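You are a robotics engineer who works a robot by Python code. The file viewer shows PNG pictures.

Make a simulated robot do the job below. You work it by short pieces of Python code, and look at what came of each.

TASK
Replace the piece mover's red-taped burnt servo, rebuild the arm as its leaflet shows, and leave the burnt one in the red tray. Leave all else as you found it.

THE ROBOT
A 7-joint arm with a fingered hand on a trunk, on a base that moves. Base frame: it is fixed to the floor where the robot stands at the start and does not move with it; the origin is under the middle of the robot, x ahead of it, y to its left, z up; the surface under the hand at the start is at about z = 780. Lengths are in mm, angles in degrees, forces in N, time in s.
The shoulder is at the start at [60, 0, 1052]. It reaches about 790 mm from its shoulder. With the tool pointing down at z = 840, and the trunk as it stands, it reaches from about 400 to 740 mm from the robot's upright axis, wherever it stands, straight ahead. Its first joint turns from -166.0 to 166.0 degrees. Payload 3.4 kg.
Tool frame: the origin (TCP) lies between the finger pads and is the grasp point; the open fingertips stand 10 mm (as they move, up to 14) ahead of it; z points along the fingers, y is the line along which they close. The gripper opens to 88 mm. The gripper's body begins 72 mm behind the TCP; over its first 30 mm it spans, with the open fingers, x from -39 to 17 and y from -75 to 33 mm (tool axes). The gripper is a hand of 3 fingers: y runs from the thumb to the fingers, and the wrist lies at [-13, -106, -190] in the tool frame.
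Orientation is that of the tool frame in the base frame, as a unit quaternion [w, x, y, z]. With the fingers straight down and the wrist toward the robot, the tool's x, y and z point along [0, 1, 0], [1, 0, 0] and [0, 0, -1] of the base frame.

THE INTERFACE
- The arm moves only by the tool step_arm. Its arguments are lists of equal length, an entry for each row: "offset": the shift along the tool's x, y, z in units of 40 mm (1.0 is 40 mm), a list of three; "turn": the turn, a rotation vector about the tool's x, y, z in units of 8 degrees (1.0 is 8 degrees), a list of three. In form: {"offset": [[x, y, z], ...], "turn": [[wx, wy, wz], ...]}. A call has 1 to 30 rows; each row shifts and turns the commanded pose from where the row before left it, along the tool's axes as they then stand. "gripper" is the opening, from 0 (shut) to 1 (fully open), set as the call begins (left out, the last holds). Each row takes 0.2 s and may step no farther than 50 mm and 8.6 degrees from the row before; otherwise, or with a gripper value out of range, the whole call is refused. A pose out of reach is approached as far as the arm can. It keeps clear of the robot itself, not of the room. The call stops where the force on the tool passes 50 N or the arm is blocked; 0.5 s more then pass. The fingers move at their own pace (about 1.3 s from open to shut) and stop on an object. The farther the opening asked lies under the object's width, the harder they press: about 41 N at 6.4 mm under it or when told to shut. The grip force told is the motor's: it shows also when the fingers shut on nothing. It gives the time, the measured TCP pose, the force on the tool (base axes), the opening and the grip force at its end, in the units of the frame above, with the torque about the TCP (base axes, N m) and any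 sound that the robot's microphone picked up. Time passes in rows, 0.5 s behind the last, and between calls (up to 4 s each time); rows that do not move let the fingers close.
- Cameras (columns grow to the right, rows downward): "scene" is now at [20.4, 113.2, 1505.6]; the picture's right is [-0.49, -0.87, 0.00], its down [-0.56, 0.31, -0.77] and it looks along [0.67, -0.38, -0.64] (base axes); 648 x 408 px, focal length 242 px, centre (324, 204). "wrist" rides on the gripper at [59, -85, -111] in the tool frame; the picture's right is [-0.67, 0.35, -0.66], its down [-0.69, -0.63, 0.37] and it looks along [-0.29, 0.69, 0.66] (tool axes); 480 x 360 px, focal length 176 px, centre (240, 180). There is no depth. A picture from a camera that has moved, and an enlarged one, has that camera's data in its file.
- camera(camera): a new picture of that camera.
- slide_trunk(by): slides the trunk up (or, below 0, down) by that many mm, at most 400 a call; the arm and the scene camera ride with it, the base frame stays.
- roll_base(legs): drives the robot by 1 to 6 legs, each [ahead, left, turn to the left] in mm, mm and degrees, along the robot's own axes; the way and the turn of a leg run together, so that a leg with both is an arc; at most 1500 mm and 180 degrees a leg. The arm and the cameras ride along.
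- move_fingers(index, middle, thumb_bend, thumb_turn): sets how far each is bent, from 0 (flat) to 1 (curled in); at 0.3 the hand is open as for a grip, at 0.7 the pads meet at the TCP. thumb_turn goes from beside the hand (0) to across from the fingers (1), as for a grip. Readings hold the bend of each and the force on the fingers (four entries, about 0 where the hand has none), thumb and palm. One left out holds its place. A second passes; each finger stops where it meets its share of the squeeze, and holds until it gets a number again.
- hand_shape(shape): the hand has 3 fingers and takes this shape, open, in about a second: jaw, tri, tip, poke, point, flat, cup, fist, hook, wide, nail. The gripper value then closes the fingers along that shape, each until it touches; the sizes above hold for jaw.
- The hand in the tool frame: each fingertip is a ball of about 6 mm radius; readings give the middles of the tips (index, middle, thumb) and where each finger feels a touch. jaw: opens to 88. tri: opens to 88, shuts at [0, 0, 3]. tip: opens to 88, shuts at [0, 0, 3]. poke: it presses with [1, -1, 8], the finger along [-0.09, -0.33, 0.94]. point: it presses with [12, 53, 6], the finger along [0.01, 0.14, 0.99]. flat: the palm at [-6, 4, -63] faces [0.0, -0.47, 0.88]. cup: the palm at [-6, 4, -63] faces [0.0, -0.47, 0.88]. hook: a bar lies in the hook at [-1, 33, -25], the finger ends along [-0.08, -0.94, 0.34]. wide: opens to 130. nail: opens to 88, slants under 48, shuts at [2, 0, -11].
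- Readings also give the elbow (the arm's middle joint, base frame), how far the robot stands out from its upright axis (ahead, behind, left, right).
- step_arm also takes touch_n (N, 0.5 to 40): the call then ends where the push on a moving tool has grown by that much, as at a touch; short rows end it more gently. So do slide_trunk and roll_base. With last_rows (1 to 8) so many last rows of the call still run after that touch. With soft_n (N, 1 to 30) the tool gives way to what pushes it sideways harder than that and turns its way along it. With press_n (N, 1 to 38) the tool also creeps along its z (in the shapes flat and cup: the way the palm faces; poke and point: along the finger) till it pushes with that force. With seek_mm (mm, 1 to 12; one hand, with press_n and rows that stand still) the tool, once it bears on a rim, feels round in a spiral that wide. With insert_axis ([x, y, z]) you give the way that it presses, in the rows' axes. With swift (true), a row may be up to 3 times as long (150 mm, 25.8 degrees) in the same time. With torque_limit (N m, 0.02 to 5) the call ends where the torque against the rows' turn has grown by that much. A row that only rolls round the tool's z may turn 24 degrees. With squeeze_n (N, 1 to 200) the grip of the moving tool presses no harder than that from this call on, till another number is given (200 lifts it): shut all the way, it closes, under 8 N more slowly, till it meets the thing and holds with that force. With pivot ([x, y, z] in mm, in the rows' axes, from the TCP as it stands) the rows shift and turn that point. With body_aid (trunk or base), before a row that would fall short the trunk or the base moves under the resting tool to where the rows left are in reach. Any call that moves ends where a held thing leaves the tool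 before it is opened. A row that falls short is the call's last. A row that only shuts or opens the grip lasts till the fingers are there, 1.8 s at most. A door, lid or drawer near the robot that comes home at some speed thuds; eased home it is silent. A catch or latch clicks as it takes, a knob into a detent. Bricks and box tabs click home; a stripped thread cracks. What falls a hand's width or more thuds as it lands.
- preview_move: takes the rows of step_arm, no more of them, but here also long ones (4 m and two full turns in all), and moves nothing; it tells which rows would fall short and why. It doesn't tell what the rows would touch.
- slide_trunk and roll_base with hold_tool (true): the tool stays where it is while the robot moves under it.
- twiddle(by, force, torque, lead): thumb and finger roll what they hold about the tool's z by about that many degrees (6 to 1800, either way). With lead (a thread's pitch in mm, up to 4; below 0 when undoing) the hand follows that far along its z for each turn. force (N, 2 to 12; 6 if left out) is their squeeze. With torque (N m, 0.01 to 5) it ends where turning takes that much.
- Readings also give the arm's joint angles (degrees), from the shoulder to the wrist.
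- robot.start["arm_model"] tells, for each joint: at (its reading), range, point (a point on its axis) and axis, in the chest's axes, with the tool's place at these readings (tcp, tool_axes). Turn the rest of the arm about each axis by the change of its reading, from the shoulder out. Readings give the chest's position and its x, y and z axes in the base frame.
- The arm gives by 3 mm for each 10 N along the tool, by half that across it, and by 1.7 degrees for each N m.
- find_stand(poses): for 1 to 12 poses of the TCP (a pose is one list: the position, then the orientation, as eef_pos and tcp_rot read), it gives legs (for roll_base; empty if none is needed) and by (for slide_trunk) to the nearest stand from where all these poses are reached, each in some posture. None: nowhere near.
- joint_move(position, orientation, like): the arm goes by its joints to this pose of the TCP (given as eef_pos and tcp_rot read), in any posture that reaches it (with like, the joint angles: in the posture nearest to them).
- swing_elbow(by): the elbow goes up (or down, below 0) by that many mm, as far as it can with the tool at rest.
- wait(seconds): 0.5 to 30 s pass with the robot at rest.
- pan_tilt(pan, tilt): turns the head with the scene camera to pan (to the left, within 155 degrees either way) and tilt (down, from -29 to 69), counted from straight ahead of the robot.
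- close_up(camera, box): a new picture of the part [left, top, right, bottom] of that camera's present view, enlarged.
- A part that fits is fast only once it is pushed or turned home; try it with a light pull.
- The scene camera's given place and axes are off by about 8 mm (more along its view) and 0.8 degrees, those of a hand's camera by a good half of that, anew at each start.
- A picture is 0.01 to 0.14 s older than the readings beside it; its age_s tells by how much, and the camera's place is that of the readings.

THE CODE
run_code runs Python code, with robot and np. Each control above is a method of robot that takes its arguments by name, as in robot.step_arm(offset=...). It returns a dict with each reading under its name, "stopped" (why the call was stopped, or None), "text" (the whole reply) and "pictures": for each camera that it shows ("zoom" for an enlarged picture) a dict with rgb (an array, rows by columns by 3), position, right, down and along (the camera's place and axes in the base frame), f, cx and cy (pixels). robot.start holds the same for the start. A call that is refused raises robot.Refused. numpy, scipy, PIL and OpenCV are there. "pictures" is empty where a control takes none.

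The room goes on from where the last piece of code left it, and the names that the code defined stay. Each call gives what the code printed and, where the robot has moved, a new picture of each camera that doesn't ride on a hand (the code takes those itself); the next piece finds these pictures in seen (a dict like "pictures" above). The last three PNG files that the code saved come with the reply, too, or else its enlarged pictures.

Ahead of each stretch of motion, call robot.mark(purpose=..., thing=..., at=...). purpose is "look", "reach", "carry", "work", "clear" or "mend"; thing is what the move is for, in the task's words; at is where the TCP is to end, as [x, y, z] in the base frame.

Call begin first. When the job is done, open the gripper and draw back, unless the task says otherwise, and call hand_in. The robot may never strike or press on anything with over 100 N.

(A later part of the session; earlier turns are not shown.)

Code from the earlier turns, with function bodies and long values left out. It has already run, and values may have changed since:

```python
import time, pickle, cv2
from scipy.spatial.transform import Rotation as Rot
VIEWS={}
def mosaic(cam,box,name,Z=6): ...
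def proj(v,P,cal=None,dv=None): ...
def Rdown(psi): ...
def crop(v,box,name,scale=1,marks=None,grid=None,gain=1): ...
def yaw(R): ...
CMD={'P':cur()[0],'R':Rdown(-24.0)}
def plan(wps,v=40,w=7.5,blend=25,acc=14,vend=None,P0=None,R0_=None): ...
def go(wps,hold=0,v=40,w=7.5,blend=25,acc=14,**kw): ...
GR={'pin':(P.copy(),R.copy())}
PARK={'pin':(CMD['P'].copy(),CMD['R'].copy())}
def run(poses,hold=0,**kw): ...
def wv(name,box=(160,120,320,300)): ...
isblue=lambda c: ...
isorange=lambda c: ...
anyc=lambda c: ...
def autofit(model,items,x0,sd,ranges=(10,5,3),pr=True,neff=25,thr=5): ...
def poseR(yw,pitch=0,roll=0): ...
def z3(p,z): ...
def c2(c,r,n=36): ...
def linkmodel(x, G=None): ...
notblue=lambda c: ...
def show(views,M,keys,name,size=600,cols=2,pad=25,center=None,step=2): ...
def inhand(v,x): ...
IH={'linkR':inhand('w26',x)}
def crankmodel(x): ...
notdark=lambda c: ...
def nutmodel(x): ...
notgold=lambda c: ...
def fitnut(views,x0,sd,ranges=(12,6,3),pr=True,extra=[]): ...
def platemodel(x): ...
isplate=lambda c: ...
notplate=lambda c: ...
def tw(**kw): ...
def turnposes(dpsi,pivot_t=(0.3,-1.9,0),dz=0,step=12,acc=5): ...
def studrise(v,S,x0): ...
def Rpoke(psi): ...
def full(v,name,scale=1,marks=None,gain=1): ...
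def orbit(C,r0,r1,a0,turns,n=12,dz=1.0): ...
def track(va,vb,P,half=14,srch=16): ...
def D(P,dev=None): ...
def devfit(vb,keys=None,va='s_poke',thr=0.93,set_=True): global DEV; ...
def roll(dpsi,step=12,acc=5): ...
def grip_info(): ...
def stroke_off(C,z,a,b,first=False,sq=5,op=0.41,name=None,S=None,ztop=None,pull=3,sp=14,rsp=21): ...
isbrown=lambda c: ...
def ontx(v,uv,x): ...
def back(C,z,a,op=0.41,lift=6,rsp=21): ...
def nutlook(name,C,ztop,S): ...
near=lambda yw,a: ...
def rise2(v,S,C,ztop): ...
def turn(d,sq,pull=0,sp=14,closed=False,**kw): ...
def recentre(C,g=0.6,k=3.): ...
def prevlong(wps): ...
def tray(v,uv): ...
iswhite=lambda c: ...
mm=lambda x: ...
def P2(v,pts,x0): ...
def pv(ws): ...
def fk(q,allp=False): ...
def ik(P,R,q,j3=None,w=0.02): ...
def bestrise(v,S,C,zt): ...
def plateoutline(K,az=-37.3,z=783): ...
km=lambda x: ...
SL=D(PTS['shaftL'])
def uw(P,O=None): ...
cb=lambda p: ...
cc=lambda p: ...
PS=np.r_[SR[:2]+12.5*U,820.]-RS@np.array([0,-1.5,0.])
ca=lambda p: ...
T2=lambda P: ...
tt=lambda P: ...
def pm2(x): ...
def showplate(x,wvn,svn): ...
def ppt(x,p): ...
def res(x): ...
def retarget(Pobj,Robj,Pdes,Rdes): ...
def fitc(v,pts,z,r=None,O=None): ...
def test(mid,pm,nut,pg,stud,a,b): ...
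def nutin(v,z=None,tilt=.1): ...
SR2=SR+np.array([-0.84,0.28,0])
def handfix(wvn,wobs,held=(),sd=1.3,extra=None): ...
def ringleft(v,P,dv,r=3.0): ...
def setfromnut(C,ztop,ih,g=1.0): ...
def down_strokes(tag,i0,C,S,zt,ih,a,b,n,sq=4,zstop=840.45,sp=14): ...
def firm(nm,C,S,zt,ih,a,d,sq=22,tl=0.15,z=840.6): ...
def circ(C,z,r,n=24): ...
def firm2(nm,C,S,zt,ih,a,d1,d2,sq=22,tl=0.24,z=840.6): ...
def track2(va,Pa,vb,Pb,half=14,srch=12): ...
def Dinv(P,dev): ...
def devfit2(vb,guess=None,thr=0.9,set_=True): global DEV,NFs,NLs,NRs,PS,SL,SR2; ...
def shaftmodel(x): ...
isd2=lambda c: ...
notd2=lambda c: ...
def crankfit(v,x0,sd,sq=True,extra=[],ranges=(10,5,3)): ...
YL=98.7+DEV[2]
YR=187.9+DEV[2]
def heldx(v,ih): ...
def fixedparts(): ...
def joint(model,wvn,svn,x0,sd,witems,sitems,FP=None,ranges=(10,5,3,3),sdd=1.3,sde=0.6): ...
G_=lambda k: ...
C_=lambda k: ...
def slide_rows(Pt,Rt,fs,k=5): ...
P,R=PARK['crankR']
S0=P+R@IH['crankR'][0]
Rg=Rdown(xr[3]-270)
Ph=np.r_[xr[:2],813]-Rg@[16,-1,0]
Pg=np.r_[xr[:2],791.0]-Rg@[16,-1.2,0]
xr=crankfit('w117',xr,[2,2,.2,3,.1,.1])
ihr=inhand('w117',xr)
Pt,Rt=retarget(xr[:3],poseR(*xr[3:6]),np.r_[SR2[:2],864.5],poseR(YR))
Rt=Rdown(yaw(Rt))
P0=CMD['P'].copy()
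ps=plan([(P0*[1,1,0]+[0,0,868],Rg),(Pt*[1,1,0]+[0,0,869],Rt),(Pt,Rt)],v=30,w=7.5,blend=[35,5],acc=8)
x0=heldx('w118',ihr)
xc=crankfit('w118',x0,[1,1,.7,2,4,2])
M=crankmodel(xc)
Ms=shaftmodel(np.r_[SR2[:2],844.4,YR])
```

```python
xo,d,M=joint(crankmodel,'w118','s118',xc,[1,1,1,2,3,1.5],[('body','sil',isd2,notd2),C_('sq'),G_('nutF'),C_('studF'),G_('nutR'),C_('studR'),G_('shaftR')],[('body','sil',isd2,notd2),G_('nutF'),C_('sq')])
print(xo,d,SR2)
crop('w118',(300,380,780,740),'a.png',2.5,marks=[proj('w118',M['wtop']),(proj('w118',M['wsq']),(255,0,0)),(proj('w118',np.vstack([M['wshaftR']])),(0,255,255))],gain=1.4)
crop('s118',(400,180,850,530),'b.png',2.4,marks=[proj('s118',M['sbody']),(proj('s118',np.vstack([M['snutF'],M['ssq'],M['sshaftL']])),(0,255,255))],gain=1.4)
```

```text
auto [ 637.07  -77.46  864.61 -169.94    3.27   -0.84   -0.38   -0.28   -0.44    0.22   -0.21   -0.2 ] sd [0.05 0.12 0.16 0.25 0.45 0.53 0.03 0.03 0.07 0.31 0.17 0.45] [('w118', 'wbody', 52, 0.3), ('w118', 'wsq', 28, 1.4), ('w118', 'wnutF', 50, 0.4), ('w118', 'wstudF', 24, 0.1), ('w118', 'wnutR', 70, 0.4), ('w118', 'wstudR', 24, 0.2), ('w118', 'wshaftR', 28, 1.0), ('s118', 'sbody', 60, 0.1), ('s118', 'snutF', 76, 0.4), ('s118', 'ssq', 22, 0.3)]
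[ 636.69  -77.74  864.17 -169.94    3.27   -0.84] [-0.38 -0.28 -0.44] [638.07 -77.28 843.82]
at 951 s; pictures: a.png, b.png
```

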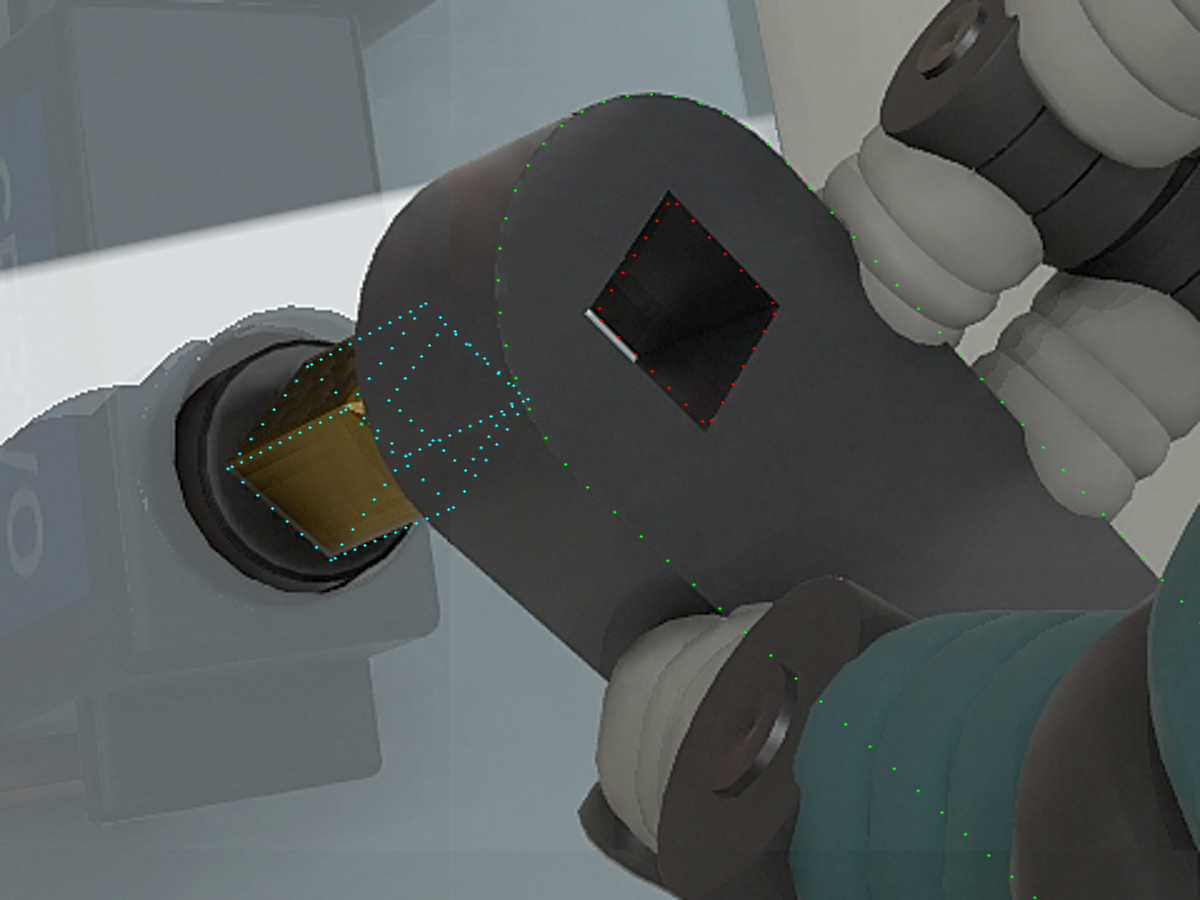

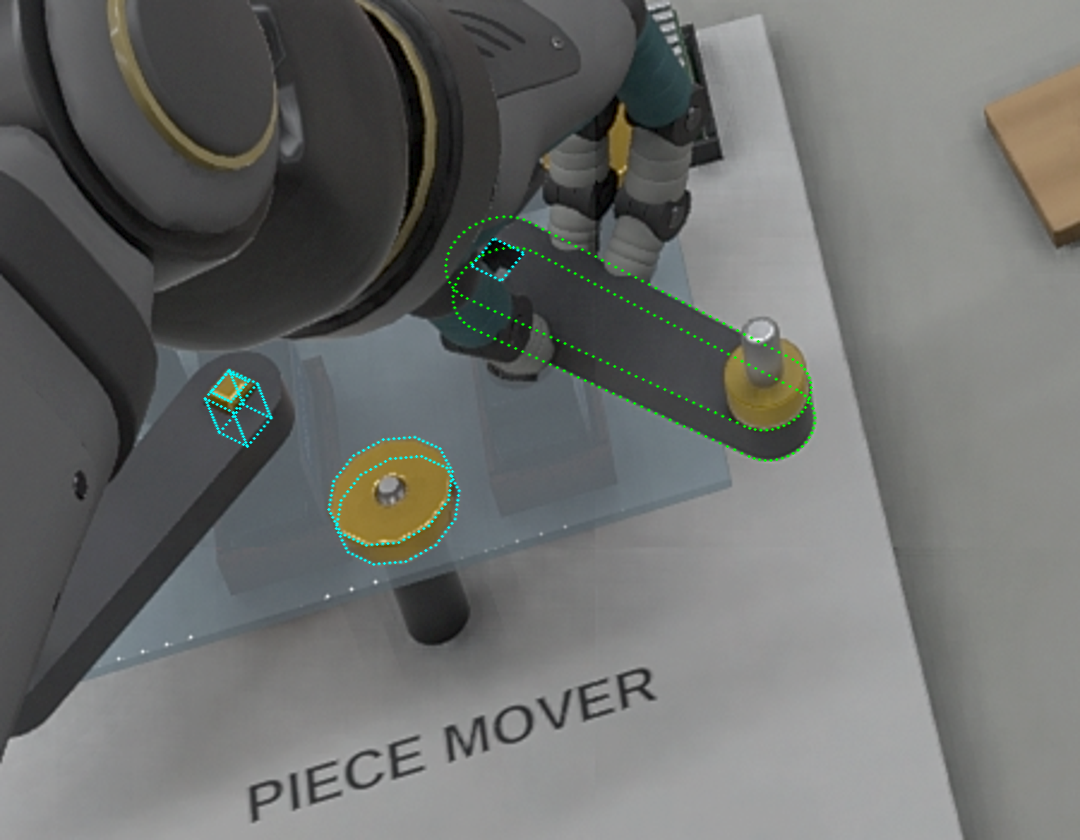

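```python
CMD['P']=CMD['P']+d;CMD['var']=0.15**2
ihr=inhand('w118',np.r_[xo[:3]-d,xo[3:]])
Pt,Rt=retarget(xo[:3],poseR(*xo[3:6]),np.r_[SR2[:2]+[.2,-.15],840.6],poseR(YR,0.3,-0.2));print(Pt,yaw(Rt))
ps=slide_rows(Pt,Rt,(.08,.17,.26,.34,.42,.52,.63,.74,.85,.94,1),k=5)
r=run(ps,hold=1,touch_n=4);grip_info()
wv('w119',box=(120,120,360,300));x0=heldx('w119',ihr);xc=crankfit('w119',x0,[1,1,.7,2,4,2]);print(x0,inhand('w119',xc))
M=crankmodel(xc);crop('w119',(300,300,1100,950),'a.png',1.5,marks=[proj('w119',M['top'])],gain=1.4)
```

```text
[623.73 -80.89 839.99] -80.10769862405894
t 954.1 stop: None | P [624.  -82.2 840.9] est [623.75 -81.   840.06] yaw -80.11 tilt [-2.77 -1.16] err [ 0.27 -1.31  0.91] F [0.6 0.6 1.8] T [0.03, 0.01, 0.02] w 10.2 ff 12.0
  >> ['touch: [[4.8, 8.4, 3.1], [-9.1, 8.2, 4.8], [-1.0, -9.7, 3.4]]']
   tips [5.0, 11.8, 3.7] [-0.5, -13.4, 3.2] touch [[4.8, 8.4, 3.1], [-9.1, 8.2, 4.8], [-1.0, -9.7, 3.4]] ff 6.4 0.0 J [-76.9, 77.6, -78.9, 103.7, 51.8, 48.1, 44.6] 
auto [ 637.75  -77.79  840.75 -168.79    1.9    -3.99] sd [0.14 0.38 0.47 0.24 0.27 0.57] [('w119', 'body', 40, 0.5), ('w119', 'sq', 26, 0.9)]
[ 638.3   -77.57  840.77 -170.91    0.45   -0.29] (array([14.3 , -0.73, -1.37]), array([[-1.  ,  0.03, -0.08],
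       [ 0.02,  1.  ,  0.08],
       [ 0.08,  0.08, -0.99]]))
at 954 s; pictures: scene, a.png
```

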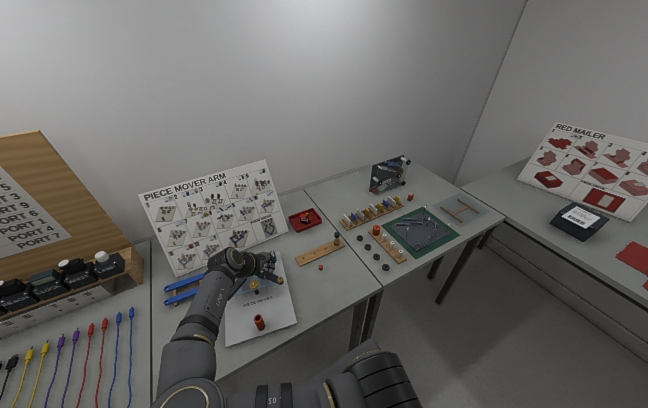

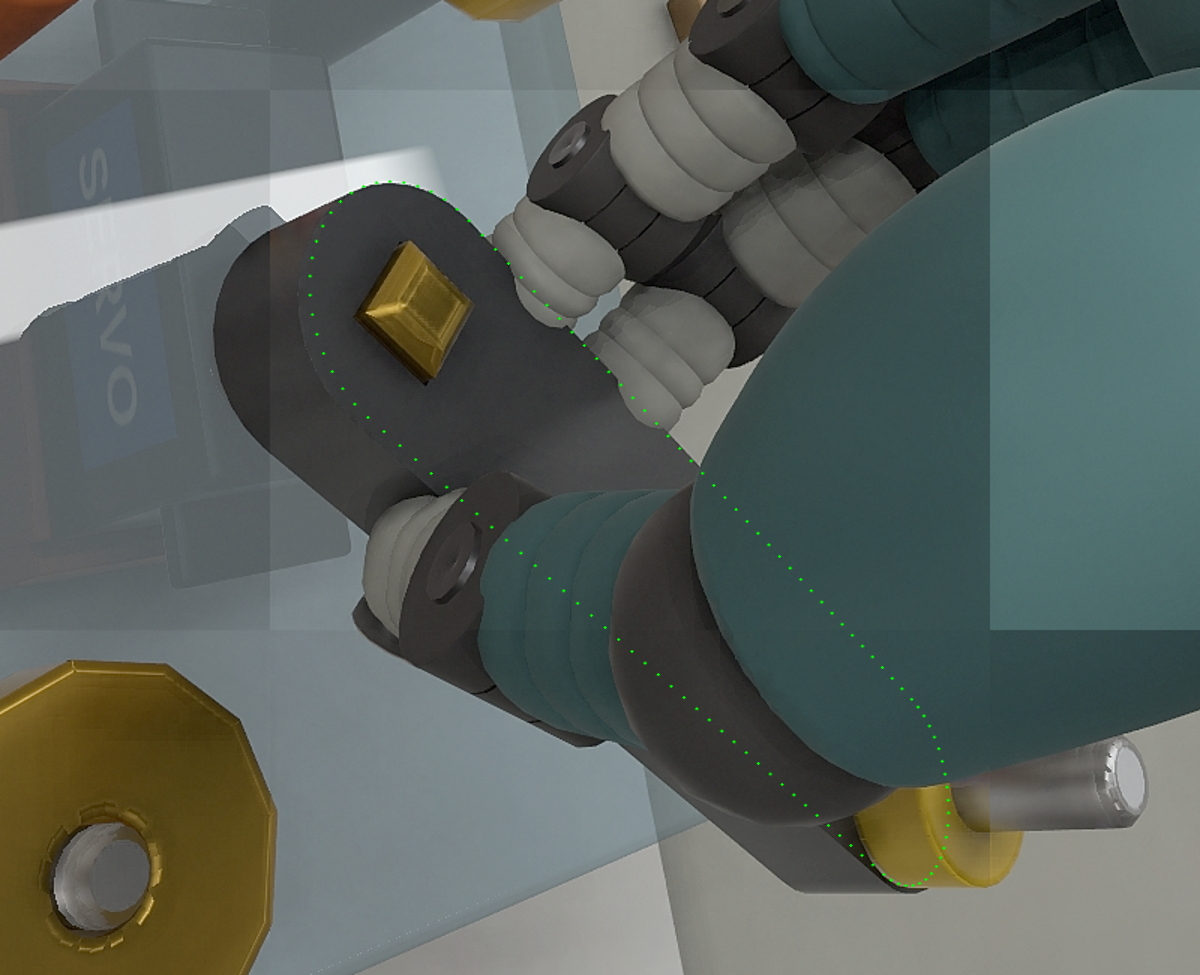

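```python
P0,R0=CMD['P'].copy(),CMD['R']
r=run([(P0-[0,0,z],R0) for z in (.45,.9)],hold=1,touch_n=3);grip_info()
LKI=lambda v:[(v,'body','sil',isblue,notblue),(v,'he','curve',anyc,None),(v,'hf','curve',anyc,None)]
for k in('linkL','linkR'):
    P,R=PARK[k];x0=np.r_[P+R@IH[k][0],Rot.from_matrix(R@IH[k][1]).as_euler('ZYX',degrees=True)];x0[2]=799.9;x0[4:]=0;print(k,x0)
    x=autofit(linkmodel,LKI('s116'),x0,[3,3,.1,3,.1,.1],ranges=(16,10,5,3));PARK[k+'x']=x
M1=linkmodel(PARK['linkLx']);M2=linkmodel(PARK['linkRx'])
crop('s116',(0,280,350,600),'a.png',3,marks=[proj('s116',np.vstack([M1['body'],M1['he'],M1['hf']])),(proj('s116',np.vstack([M2['body'],M2['he'],M2['hf']])),(255,0,0))])
ims=[cv2.resize(VIEWS[k]['rgb'],None,fx=.6,fy=.6,interpolation=cv2.INTER_AREA) for k in('w29','w30','w31','w32')]
print([(k,round(v['state']['clock']),v['tcp'].round(0),v['rgb'].shape) for k,v in VIEWS.items() if 'state' in v and 70<v['state']['clock']<104]);print(GR['linkL'],GR['linkR'])
```

```text
t 954.9 stop: None | P [623.9 -81.8 840.5] est [623.74 -80.97 839.21] yaw -80.11 tilt [-2.77 -1.16] err [ 0.16 -0.83  1.29] F [-0.4 -1.4  2.5] T [-0.01, 0.01, 0.01] w 11.0 ff 12.2
  >> ['touch: [[5.2, 8.6, 2.9], [-9.7, 7.8, 3.5], [-1.3, -10.3, 3.4]]']
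   tips [5.0, 11.8, 3.7] [-0.5, -13.4, 3.2] touch [[5.2, 8.6, 2.9], [-9.7, 7.8, 3.5], [-1.3, -10.3, 3.4]] ff 7.0 0.0 J [-77.0, 77.7, -78.9, 103.7, 51.7, 48.1, 44.8] 
linkL [ 825.32  156.48  799.9  -115.87    0.      0.  ]
auto [ 825.5   153.87  799.9  -117.17    0.01   -0.  ] sd [0.13 0.08 0.1  0.1  0.09 0.1 ] [('s116', 'body', 169, 0.2), ('s116', 'he', 34, 0.6), ('s116', 'hf', 36, 0.2)]
linkR [807.26  22.05 799.9   60.     0.     0.  ]
auto [807.05  21.84 799.89  59.52   0.07  -0.  ] sd [0.18 0.12 0.1  0.11 0.09 0.1 ] [('s116', 'body', 70, 0.6), ('s116', 'he', 20, 0.7), ('s116', 'hf', 36, 0.3)]
[('w24', 73, array([570., -35., 886.]), (2160, 1920, 3)), ('s24', 73, array([570., -34., 886.]), (816, 1296, 3)), ('w25', 77, array([569., -33., 857.]), (1440, 1440, 3)), ('w26', 78, array([569., -33., 879.]), (1440, 1440, 3)), ('w27', 82, array([844.,  75., 812.]), (1440, 1920, 3)), ('w28', 85, array([843.,  76., 799.]), (1080, 1440, 3)), ('w29', 88, array([609.,  28., 871.]), (1440, 1920, 3)), ('w30', 93, array([614.,  28., 876.]), (1440, 1440, 3)), ('w31', 96, array([802., 100., 810.]), (1440, 1920, 3)), ('w32', 99, array([800.,  99., 798.]), (1440, 1440, 3)), ('w33', 102, array([688., -18., 863.]), (1440, 1440, 3))]
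(array([613.53,  28.15, 849.74]), array([[ 1.  ,  0.04,  0.  ],
       [ 0.04, -1.  , -0.  ],
       [ 0.  ,  0.  , -1.  ]])) (array([568.98, -32.89, 857.28]), array([[-0.21,  0.98, -0.  ],
       [ 0.98,  0.21,  0.  ],
       [ 0.  , -0.  , -1.  ]]))
at 955 s; pictures: scene, a.png
```

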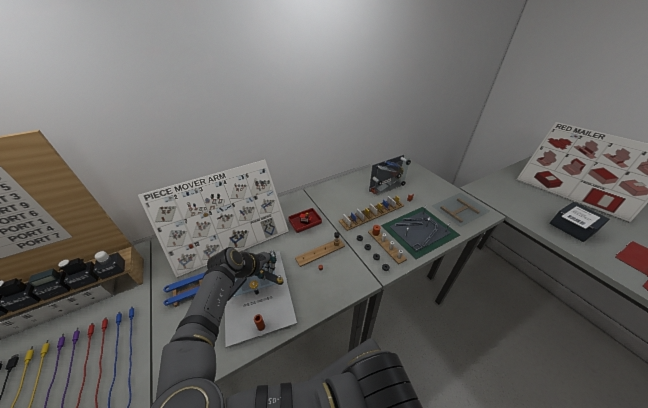

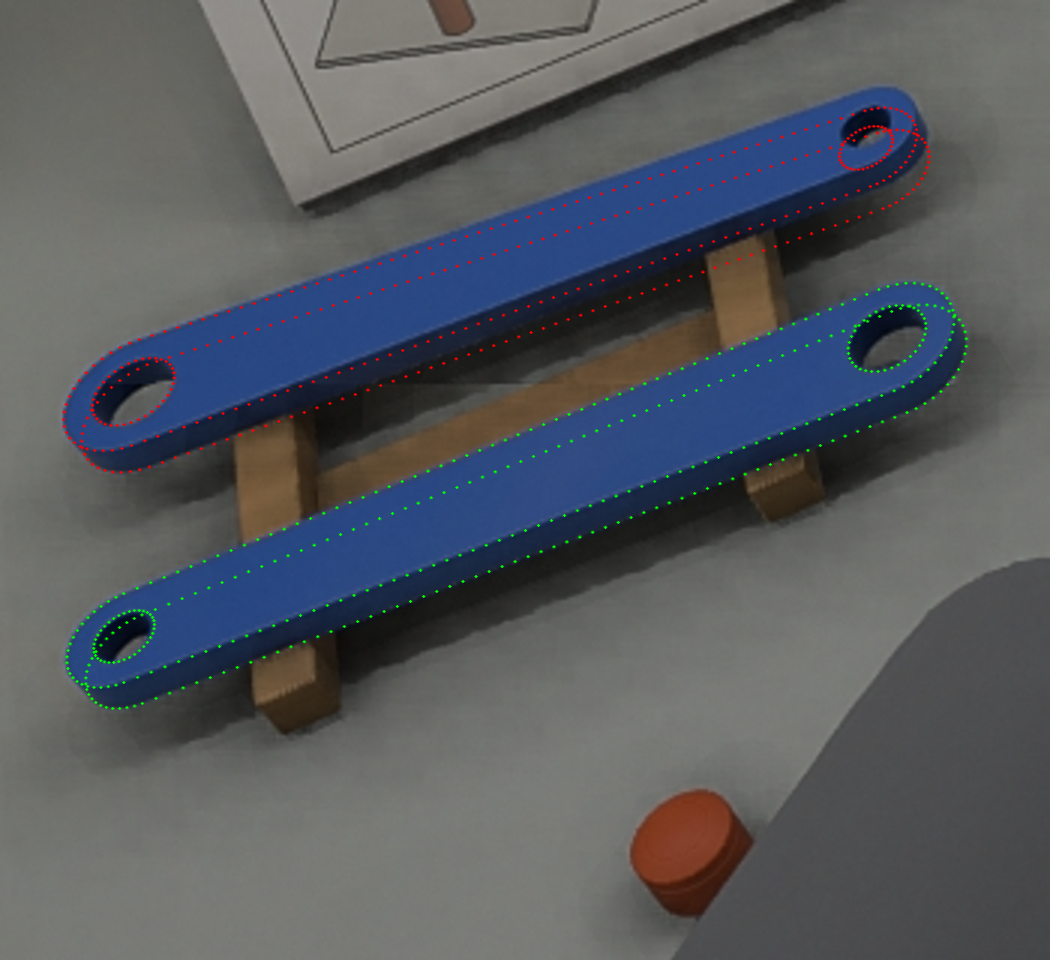

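```python
PARK['linkRx']=autofit(linkmodel,LKI('s116'),[812,19,799.9,62,0,0],[3,3,.1,3,.1,.1],ranges=(16,10,5,3))
xl=PARK['linkLx'];ML=linkmodel(xl);print(ML['mid'],linkmodel(PARK['linkRx'])['mid'])
Rg=Rdown(xl[3]+90)
Ph=np.r_[xl[:2],819]-Rg@[64,-1,0];P0=CMD['P'].copy()
ps=plan([(P0+[0,0,42],Rdown(-77)),(Ph*[1,1,0]+[0,0,880],Rg),(Ph,Rg)],v=38,w=7.5,blend=[16,35],acc=10)
print(len(ps),pv(ps),Ph,yaw(Rg));assert 'every' in pv(ps)
robot.mark(purpose='clear',thing='right crank',at=(P0+[0,0,35]).tolist())
r=run([(P0+[0,0,.6],CMD['R'])],gripper=0.36,hold=0)
robot.mark(purpose='reach',thing='lower (left) link',at=(Ph-[0,0,20]).tolist())
r=run(ps,hold=1);grip_info()
wv('w120',box=(120,60,360,300));xl=autofit(linkmodel,LKI('w120')[:2],xl,[2,2,.2,3,.1,.1])
M=linkmodel(xl);full('w120','a.png',.8,marks=[proj('w120',np.vstack([M['body'],M['he'],M['hf']]))],gain=1.3)
mosaic('scene',[160,220,376,356],'s120');full('s120','b.png')
```

```text
auto [811.18  19.34 799.9   61.86  -0.     0.  ] sd [0.14 0.09 0.1  0.1  0.09 0.1 ] [('s116', 'body', 170, 0.2), ('s116', 'he', 32, 0.8), ('s116', 'hf', 35, 0.1)]
[797.05  98.44 795.94] [840.57  74.27 795.95]
13 every row is in reach [797.17  96.47 819.  ] -27.167813319491714
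t 956.3 stop: None | P [624.1 -81.1 840.4] est [623.77 -80.98 839.86] yaw -80.11 tilt [-2.77 -1.16] err [ 0.36 -0.13  0.59] F [-0.1  0.7 -0.6] T [-0.01, 0.01, -0.01] w 31.5 ff 0.1
t 959.3 stop: None | P [797.3  95.9 820.5] est [797.27  96.05 820.11] yaw -27.48 tilt [0.26 0.02] err [ 0.13 -0.57  1.5 ] F [ 0.3  0.6 -0.7] T [0.0, 0.0, -0.01] w 31.9 ff 0.1
   tips [5.0, 21.0, 2.4] [-0.1, -22.4, 1.9] touch None ff 0.0 0.0 J [-67.0, 76.4, -63.3, 68.3, 56.6, 35.0, 15.6] 
auto [ 825.91  153.38  799.85 -117.06    0.01   -0.01] sd [0.11 0.05 0.18 0.09 0.1  0.1 ] [('w120', 'body', 106, 0.2), ('w120', 'he', 36, 1.5)]
at 959 s; pictures: scene, a.png, b.png
```

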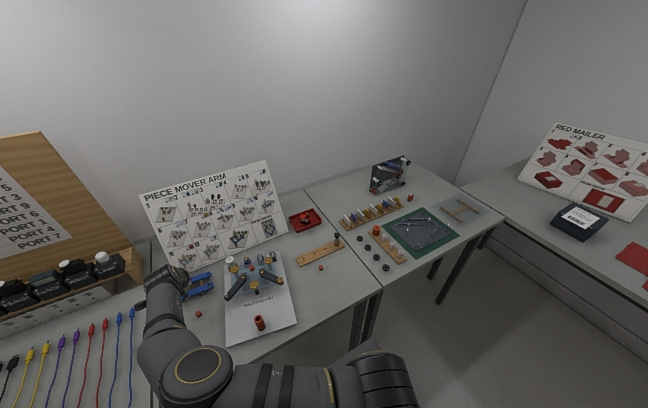

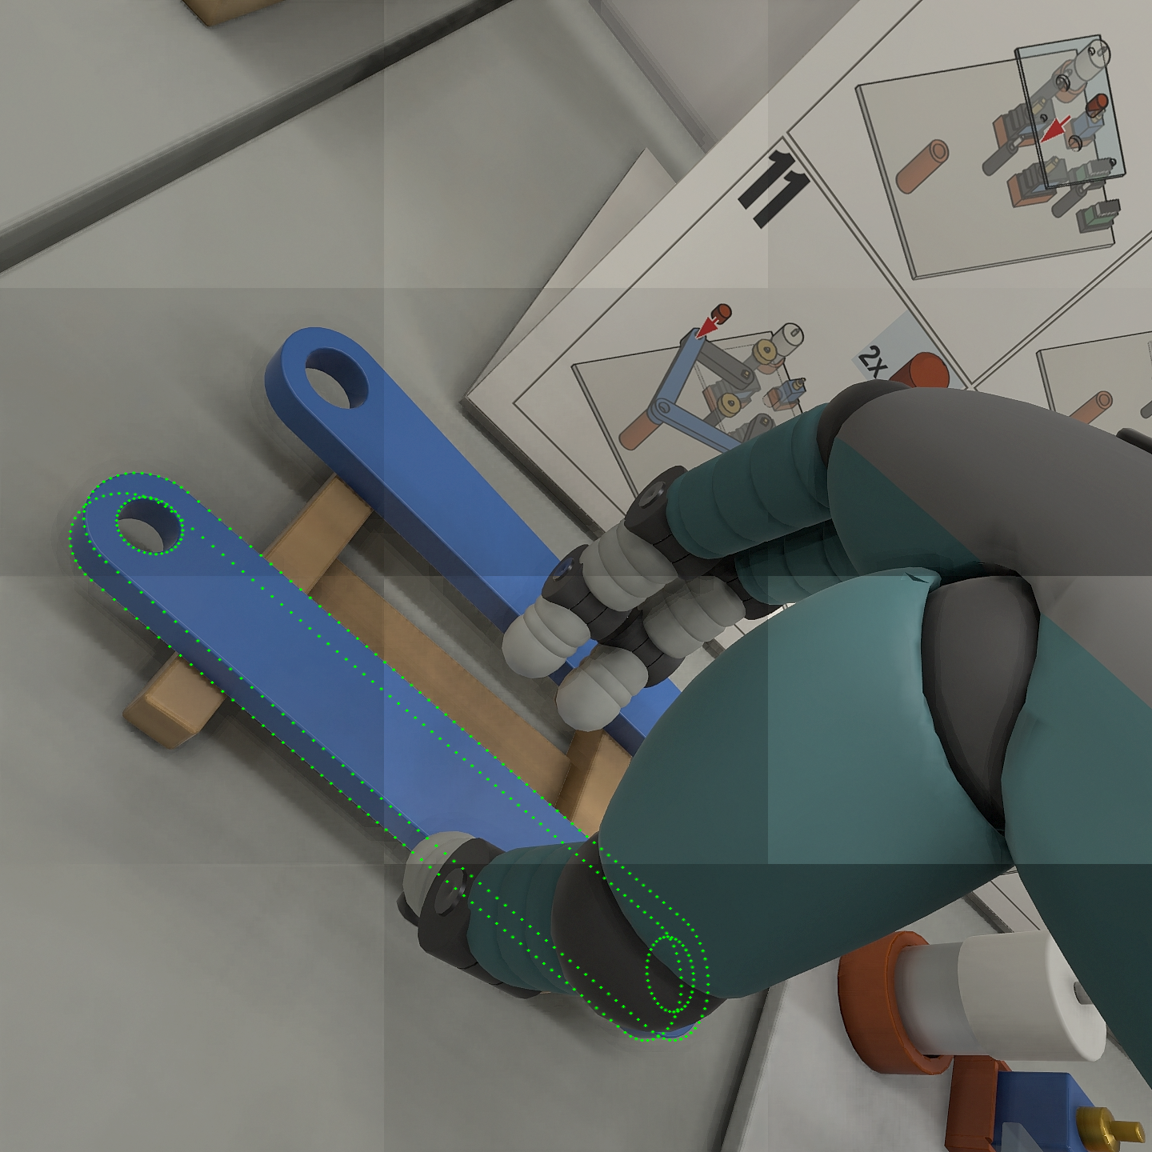

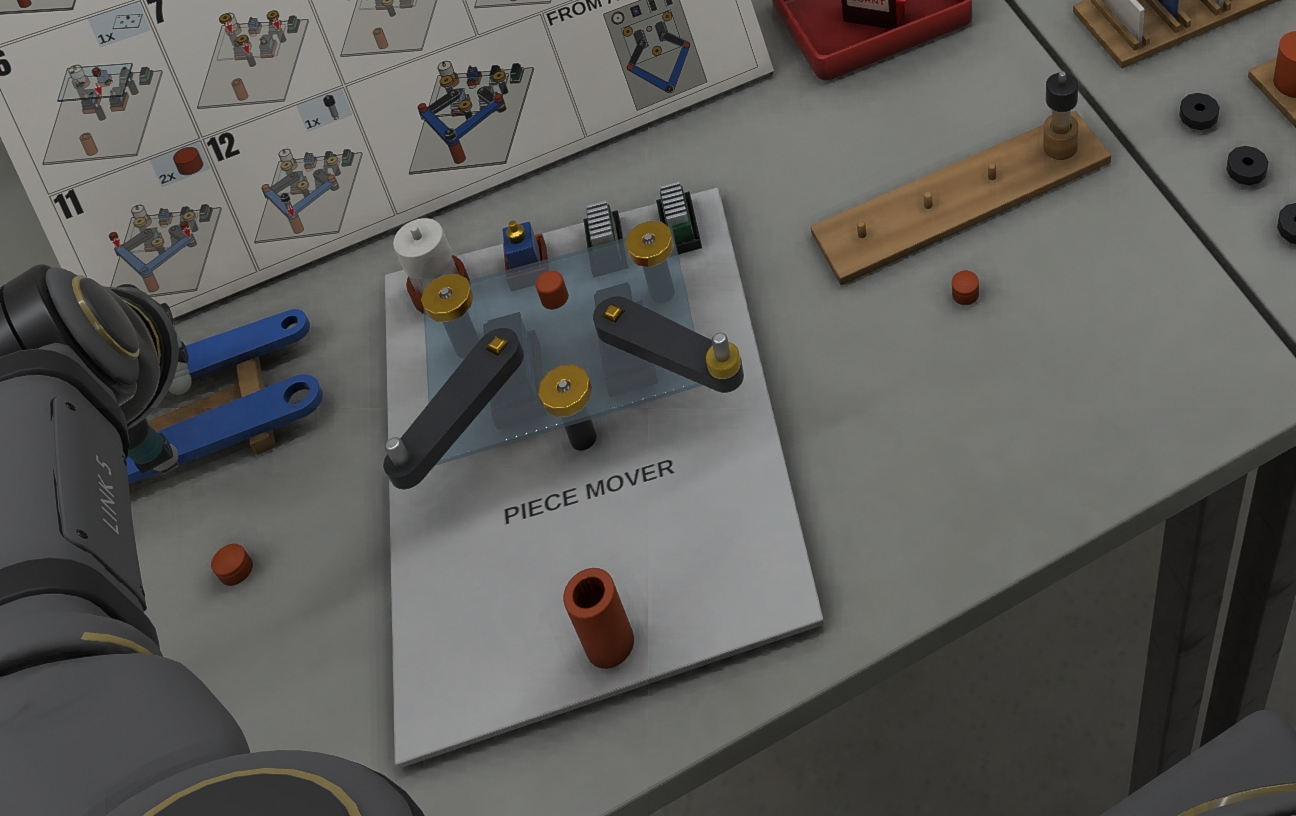

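```python
devfit2('s120');off=VIEWS['s120']['off']
cL=crankfit('s120',np.r_[SL[:2]+off[:2],841.3,YL,0,0],[.3,.3,.3,3,1,.5],sq=False)
cR=crankfit('s120',np.r_[SR2[:2]+off[:2],841.3,YR,0,0],[.3,.3,.3,3,1,.5],sq=False)
cL[:3]-=off;cR[:3]-=off
EL=crankmodel(cL)['E'];ER=crankmodel(cR)['E']
print(EL,ER,PS,np.linalg.norm((EL-PS)[:2]),np.linalg.norm((ER-PS)[:2]))
Pg=np.r_[xl[:2],799.0]-Rg@[63.5,-1.2,0]
r=go([(Pg,Rg)],v=9,acc=5,touch_n=3)
r=run([],hold=2,gripper=0,squeeze_n=10);grip_info()
wv('w121',box=(120,60,360,300));xl=autofit(linkmodel,LKI('w121')[:2],xl,[2,2,.3,3,1,2]);ihl=inhand('w121',xl);print(ihl)
M=linkmodel(xl);full('w121','a.png',.8,marks=[proj('w121',np.vstack([M['body'],M['he'],M['hf']]))],gain=1.3)
```

```text
dev [-13.15   5.37   1.42] fixed off [-0.01 -0.01  0.  ] 3 {'bFL': 0.21, 'bFR': 0.08, 'motor': 0.4, 'post': 0.1, 'txt': 0.03, 'txt2': 0.01, 'studF': 0.04, 'knob': 1.08, 'blue': 0.04, 'bBR': 0.24}
auto [673.19 -28.34 841.38 100.14   0.27  -0.01] sd [0.21 0.19 0.26 0.51 0.77 0.49] [('s120', 'body', 81, 0.1)]
auto [638.15 -77.57 841.43 190.19  -0.06   0.04] sd [0.21 0.17 0.26 0.28 0.51 0.48] [('s120', 'body', 76, 0.1)]
[660.84  40.78 841.05] [569.06 -89.98 841.51] [537.33  31.07 842.  ] 123.88600328903229 125.14458381843282
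t 960.9 stop: None | P [797.5  96.6 799.3] est [797.83  96.42 799.09] yaw -27.23 tilt [-0.1  -0.06] err [-0.48  0.26  0.3 ] F [-0.2 -0.2 -1. ] T [-0.01, 0.04, 0.0] w 31.9 ff 0.0
t 962.4 stop: None | P [797.4  96.2 798.8] est [797.73  96.37 799.02] yaw -27.23 tilt [-0.2  -0.12] err [-0.43 -0.22 -0.29] F [-0.07  0.16  0.06] T [0.02, -0.01, -0.03] w 15.1 ff 10.0
  >> ['touch: [[5.2, 8.1, 3.5], [-9.3, 7.5, 4.3], [-0.3, -12.3, 1.8]]']
   tips [4.9, 12.5, 3.0] [0.0, -16.4, 1.6] touch [[5.2, 8.1, 3.5], [-9.3, 7.5, 4.3], [-0.3, -12.3, 1.8]] ff 5.8 0.0 J [-65.8, 78.4, -61.4, 67.3, 57.1, 33.0, 15.6] 
auto [ 827.79  153.41  799.87 -119.91   -0.      0.61] sd [0.19 0.06 0.26 0.11 0.14 0.64] [('w121', 'body', 116, 0.3), ('w121', 'he', 31, 1.8)]
(array([64.49,  0.33, -0.91]), array([[-1.  , -0.05,  0.  ],
       [-0.05,  1.  , -0.01],
       [-0.  , -0.01, -1.  ]]))
at 962 s; pictures: scene, a.png
```

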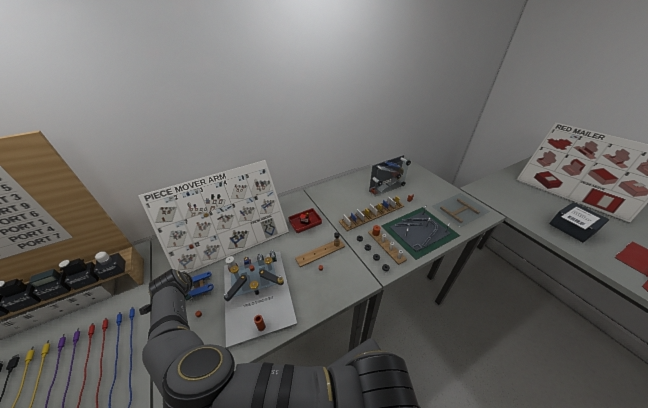

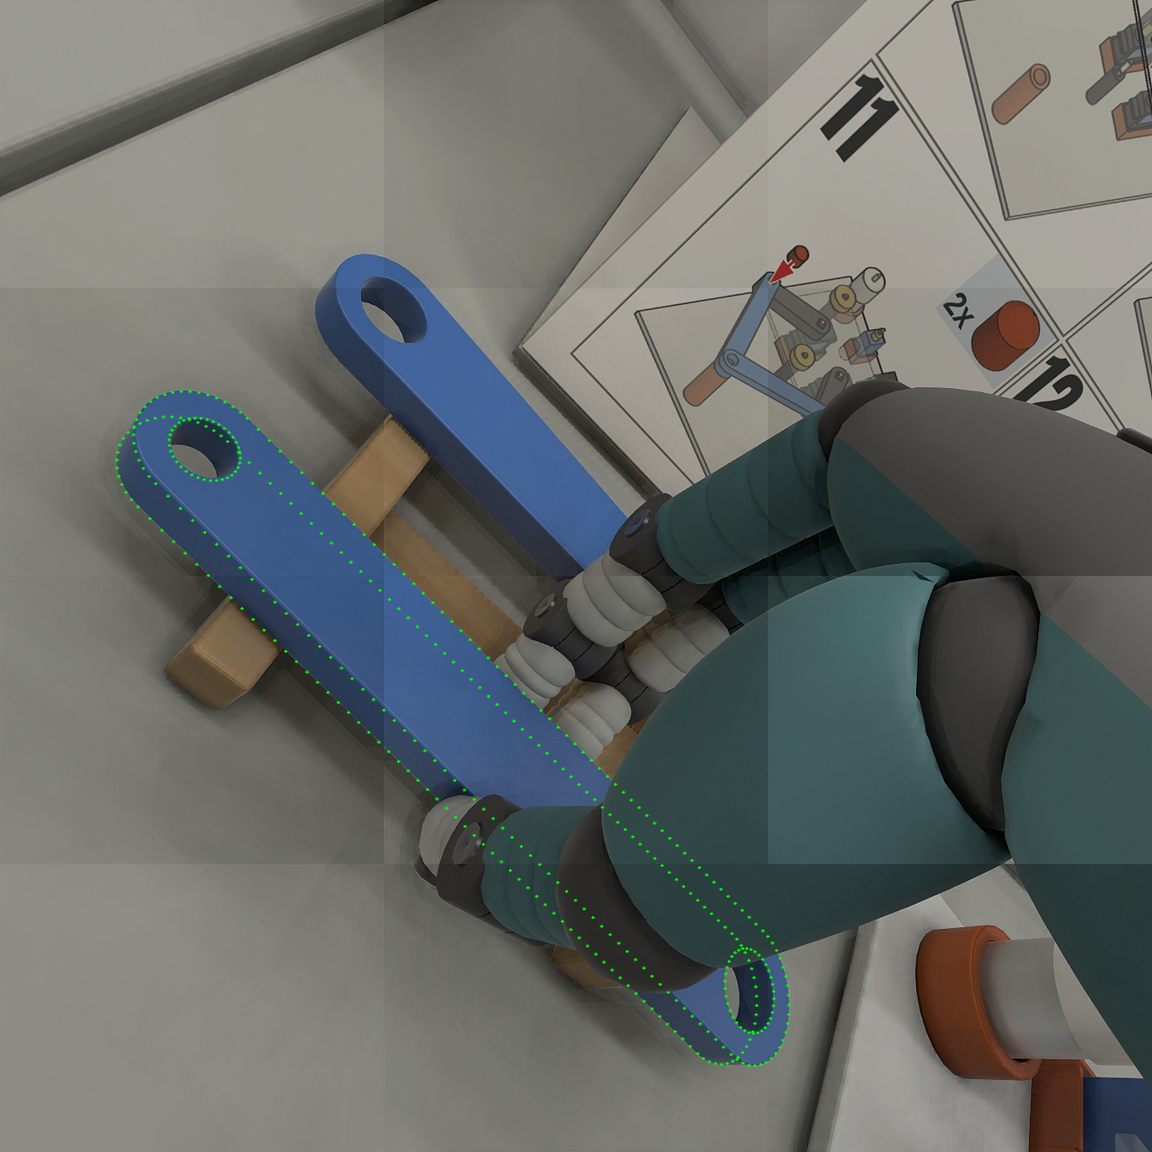

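```python
az=lambda v:np.degrees(np.arctan2(v[1],v[0]))
YLL=az(PS-EL);uL=(PS-EL)[:2]/np.linalg.norm((PS-EL)[:2]);ELt=EL[:2]-0.3*uL
Pt,Rt=retarget(xl[:3],poseR(*xl[3:6]),np.r_[ELt,872],poseR(YLL));Rt=Rdown(yaw(Rt));print(Pt,yaw(Rt))
P0=CMD['P'].copy()
ps=plan([(P0*[1,1,0]+[0,0,876],Rg),(Pt*[1,1,0]+[0,0,877],Rt),(Pt,Rt)],v=30,w=6.5,blend=[35,5],acc=8)
print(len(ps),pv(ps));assert 'every' in pv(ps)
robot.mark(purpose='carry',thing='lower (left) link',at=(Pt-[0,0,22]).tolist())
r=run(ps,hold=1);grip_info()
wv('w122',box=(120,60,360,300));x0=heldx('w122',ihl);xl=autofit(linkmodel,LKI('w122'),x0,[1,1,1,2,3,3],ranges=(14,8,5,3));print(x0,inhand('w122',xl))
mosaic('scene',[160,220,376,356],'s122')
M=linkmodel(xl);full('w122','a.png',.8,marks=[proj('w122',np.vstack([M['body'],M['he'],M['hf']])),(proj('w122',np.vstack([circ(EL,841.3,4),circ(EL,857,2.7),circ(PS,842,6.3),circ(PS,842,11)])),(255,0,0))],gain=1.3)
crop('s122',(300,300,800,700),'b.png',2.4,marks=[proj('s122',np.vstack([M['body'],M['he'],M['hf']]))],gain=1.4)
```

```text
[597.1   33.16 871.  ] -82.7797588431436
15 every row is in reach
t 965.9 stop: None | P [596.4  33.8 870.7] est [596.6   33.61 870.79] yaw -82.43 tilt [ 0.02 -0.23] err [-0.7   0.64 -0.3 ] F [-0.4  0.3 -1.2] T [-0.01, 0.02, 0.01] w 15.5 ff 9.8
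  >> ['touch: [[5.4, 8.5, 3.0], [-9.2, 7.9, 2.7], [-0.1, -11.4, 2.1]]']
   tips [4.9, 12.5, 3.0] [0.0, -16.4, 1.6] touch [[5.4, 8.5, 3.0], [-9.2, 7.9, 2.7], [-0.1, -11.4, 2.1]] ff 5.8 0.1 J [-98.1, 78.3, -84.7, 109.5, 48.8, 58.9, 59.7] 
auto [ 660.77   42.89  871.75 -174.23    0.43   -0.65] sd [0.09 0.2  0.31 0.11 0.16 0.39] [('w122', 'body', 118, 0.5), ('w122', 'he', 36, 1.0), ('w122', 'hf', 23, 0.2)]
[ 660.71   41.94  871.46 -175.15   -0.12    0.8 ] (array([64.67, -0.6 , -1.21]), array([[-1.  , -0.03, -0.01],
       [-0.03,  1.  ,  0.01],
       [ 0.01,  0.01, -1.  ]]))
at 966 s; pictures: scene, a.png, b.png
```

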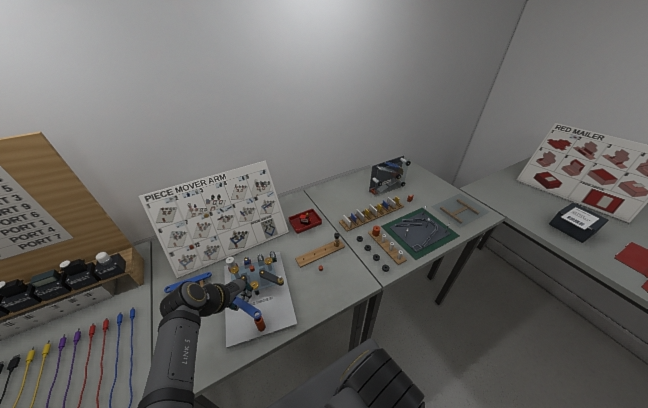

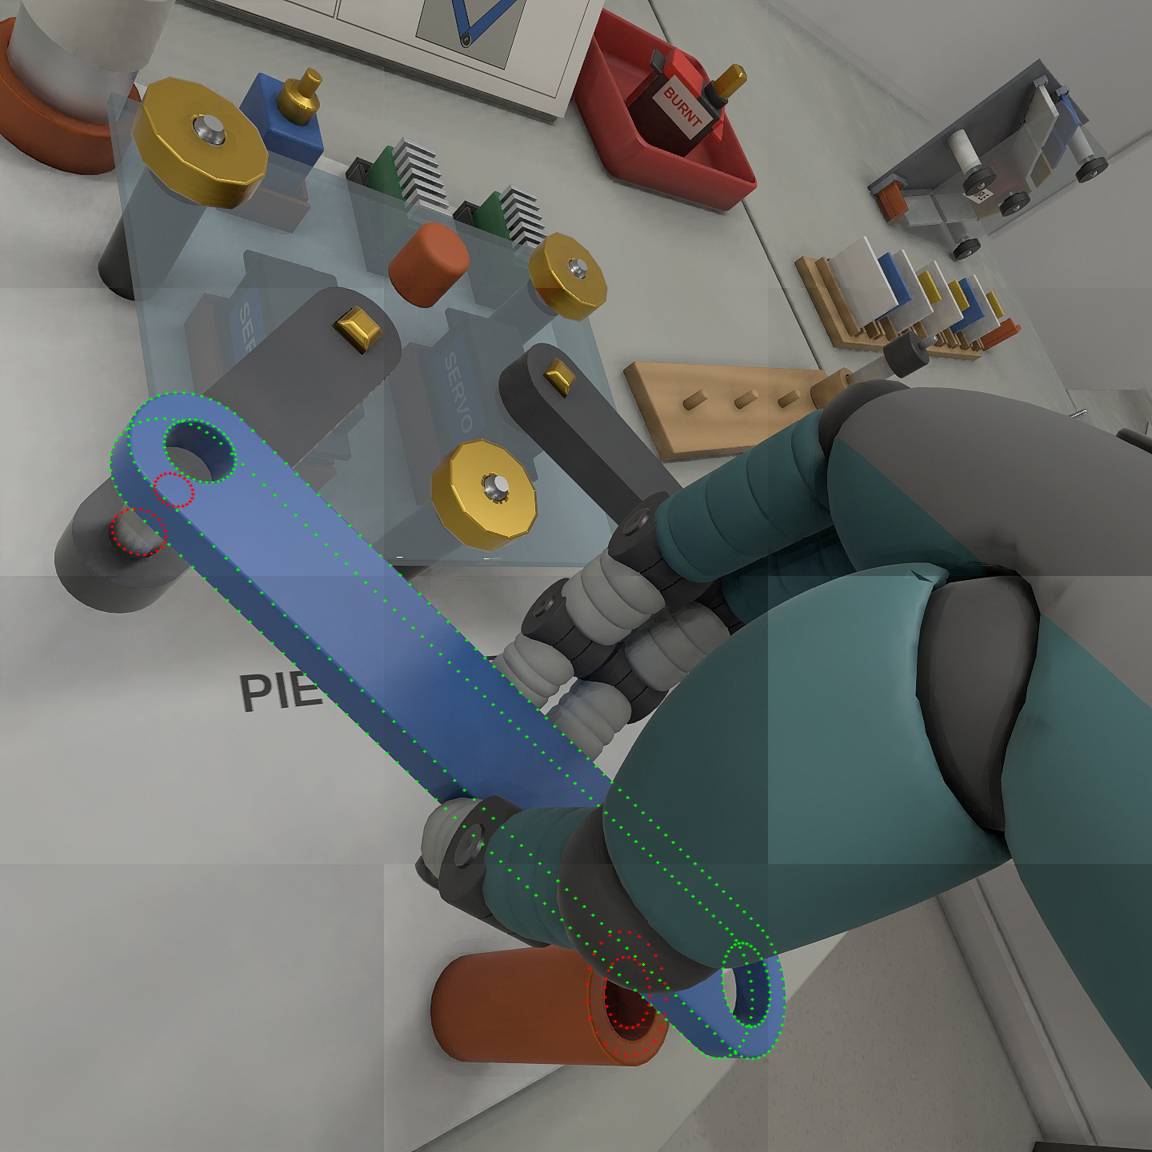

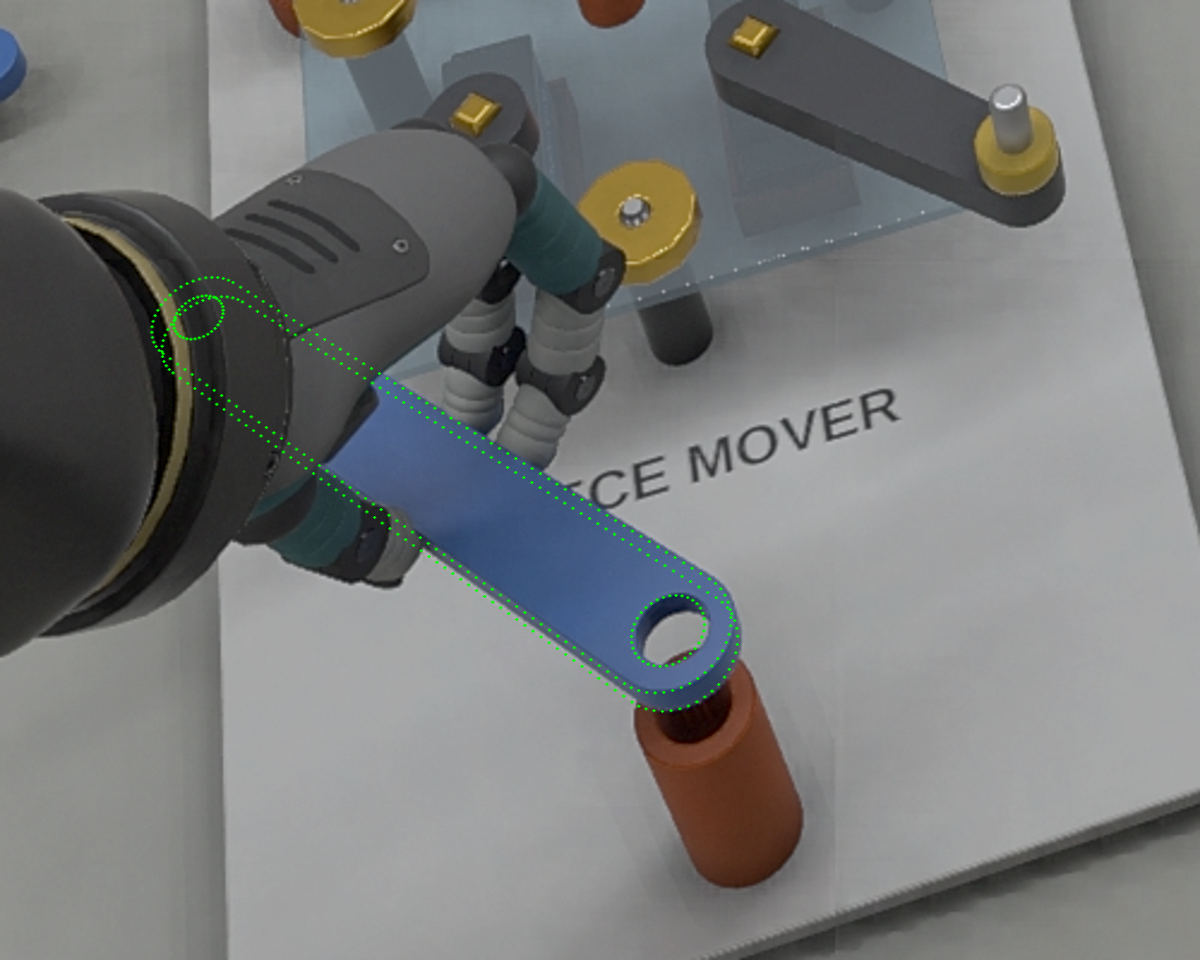

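```python
def postmodel(x):
    r=x[2];return dict(body=np.vstack([z3(c2(x[:2],r,40),z) for z in np.linspace(790,841,12)]+[z3(c2(x[:2],r-1,40),842)]),hole=z3(c2(x[:2],x[3],30),842))
xp=autofit(postmodel,[('s120','body','sil',isorange,None),('s120','hole','curve',anyc,None)],np.r_[PS[:2],12,7],[1,1,1,1]);print(xp,PS)
PSm=np.r_[xp[:2]-VIEWS['s120']['off'][:2],842];PRAD=xp[2:]
def FPall():
    F=fixedparts();pm=postmodel(np.r_[PSm[:2],PRAD]);F['postb']=pm['body'];F['posth']=pm['hole'];F['crankL']=crankmodel(cL)['body'];F['crankR']=crankmodel(cR)['body'];return F
B_=lambda k:(k,'sil',isblue,notblue)
K_=lambda k:(k,'sil',isd2,notd2)
O_=lambda k:(k,'sil',isorange,None)
xo,d,M=joint(linkmodel,'w122','s122',xl,[1,1,1,1,1,2],[B_('body'),C_('he'),C_('hf'),G_('nutF'),G_('nutL'),G_('nutR'),C_('studF'),C_('studL'),K_('crankL'),O_('postb')],[B_('body'),C_('hf'),G_('nutF'),O_('postb'),K_('crankR')],FP=FPall())
print(xo,d,EL,linkmodel(xo)['F'])
crop('w122',(30,430,430,830),'a.png',2.5,marks=[proj('w122',np.vstack([M['wbody'],M['whe']])),(proj('w122',np.vstack([M['wcrankL'],circ(EL,841.2,4)-d])),(255,0,0))],gain=1.4)
crop('w122',(480,1100,1040,1400),'b.png',2,marks=[proj('w122',np.vstack([M['wbody'],M['whf']])),(proj('w122',np.vstack([M['wpostb'],M['wposth']])),(255,255,0))],gain=1.4)
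```

```text
auto [536.56  31.34  11.52   7.13] sd [0.07 0.05 0.06 0.06] [('s120', 'body', 84, 0.2), ('s120', 'hole', 30, 0.1)]
[536.56  31.34  11.52   7.13] [537.33  31.07 842.  ]
auto [ 660.21   43.16  872.1  -173.91    0.8     0.48    0.49   -0.45   -0.35    0.02    0.02   -0.08] sd [0.08 0.18 0.28 0.09 0.14 0.38 0.03 0.04 0.05 0.22 0.1  0.36] [('w122', 'wbody', 109, 0.3), ('w122', 'whe', 23, 1.8), ('w122', 'whf', 23, 0.4), ('w122', 'wnutF', 68, 1.5), ('w122', 'wnutL', 67, 0.7), ('w122', 'wnutR', 75, 0.4), ('w122', 'wstudF', 24, 0.2), ('w122', 'wstudL', 24, 0.1), ('w122', 'wcrankL', 58, 0.8), ('w122', 'wpostb', 38, 0.7), ('s122', 'sbody', 94, 0.2), ('s122', 'shf', 34, 0.1), ('s122', 'snutF', 59, 0.5), ('s122', 'spostb', 70, 0.3), ('s122', 'scrankR', 79, 0.1)]
[ 660.7    42.72  871.75 -173.91    0.8     0.48] [ 0.49 -0.45 -0.35] [660.84  40.78 841.05] [536.82  29.51 870.  ]
at 966 s; pictures: a.png, b.png
```

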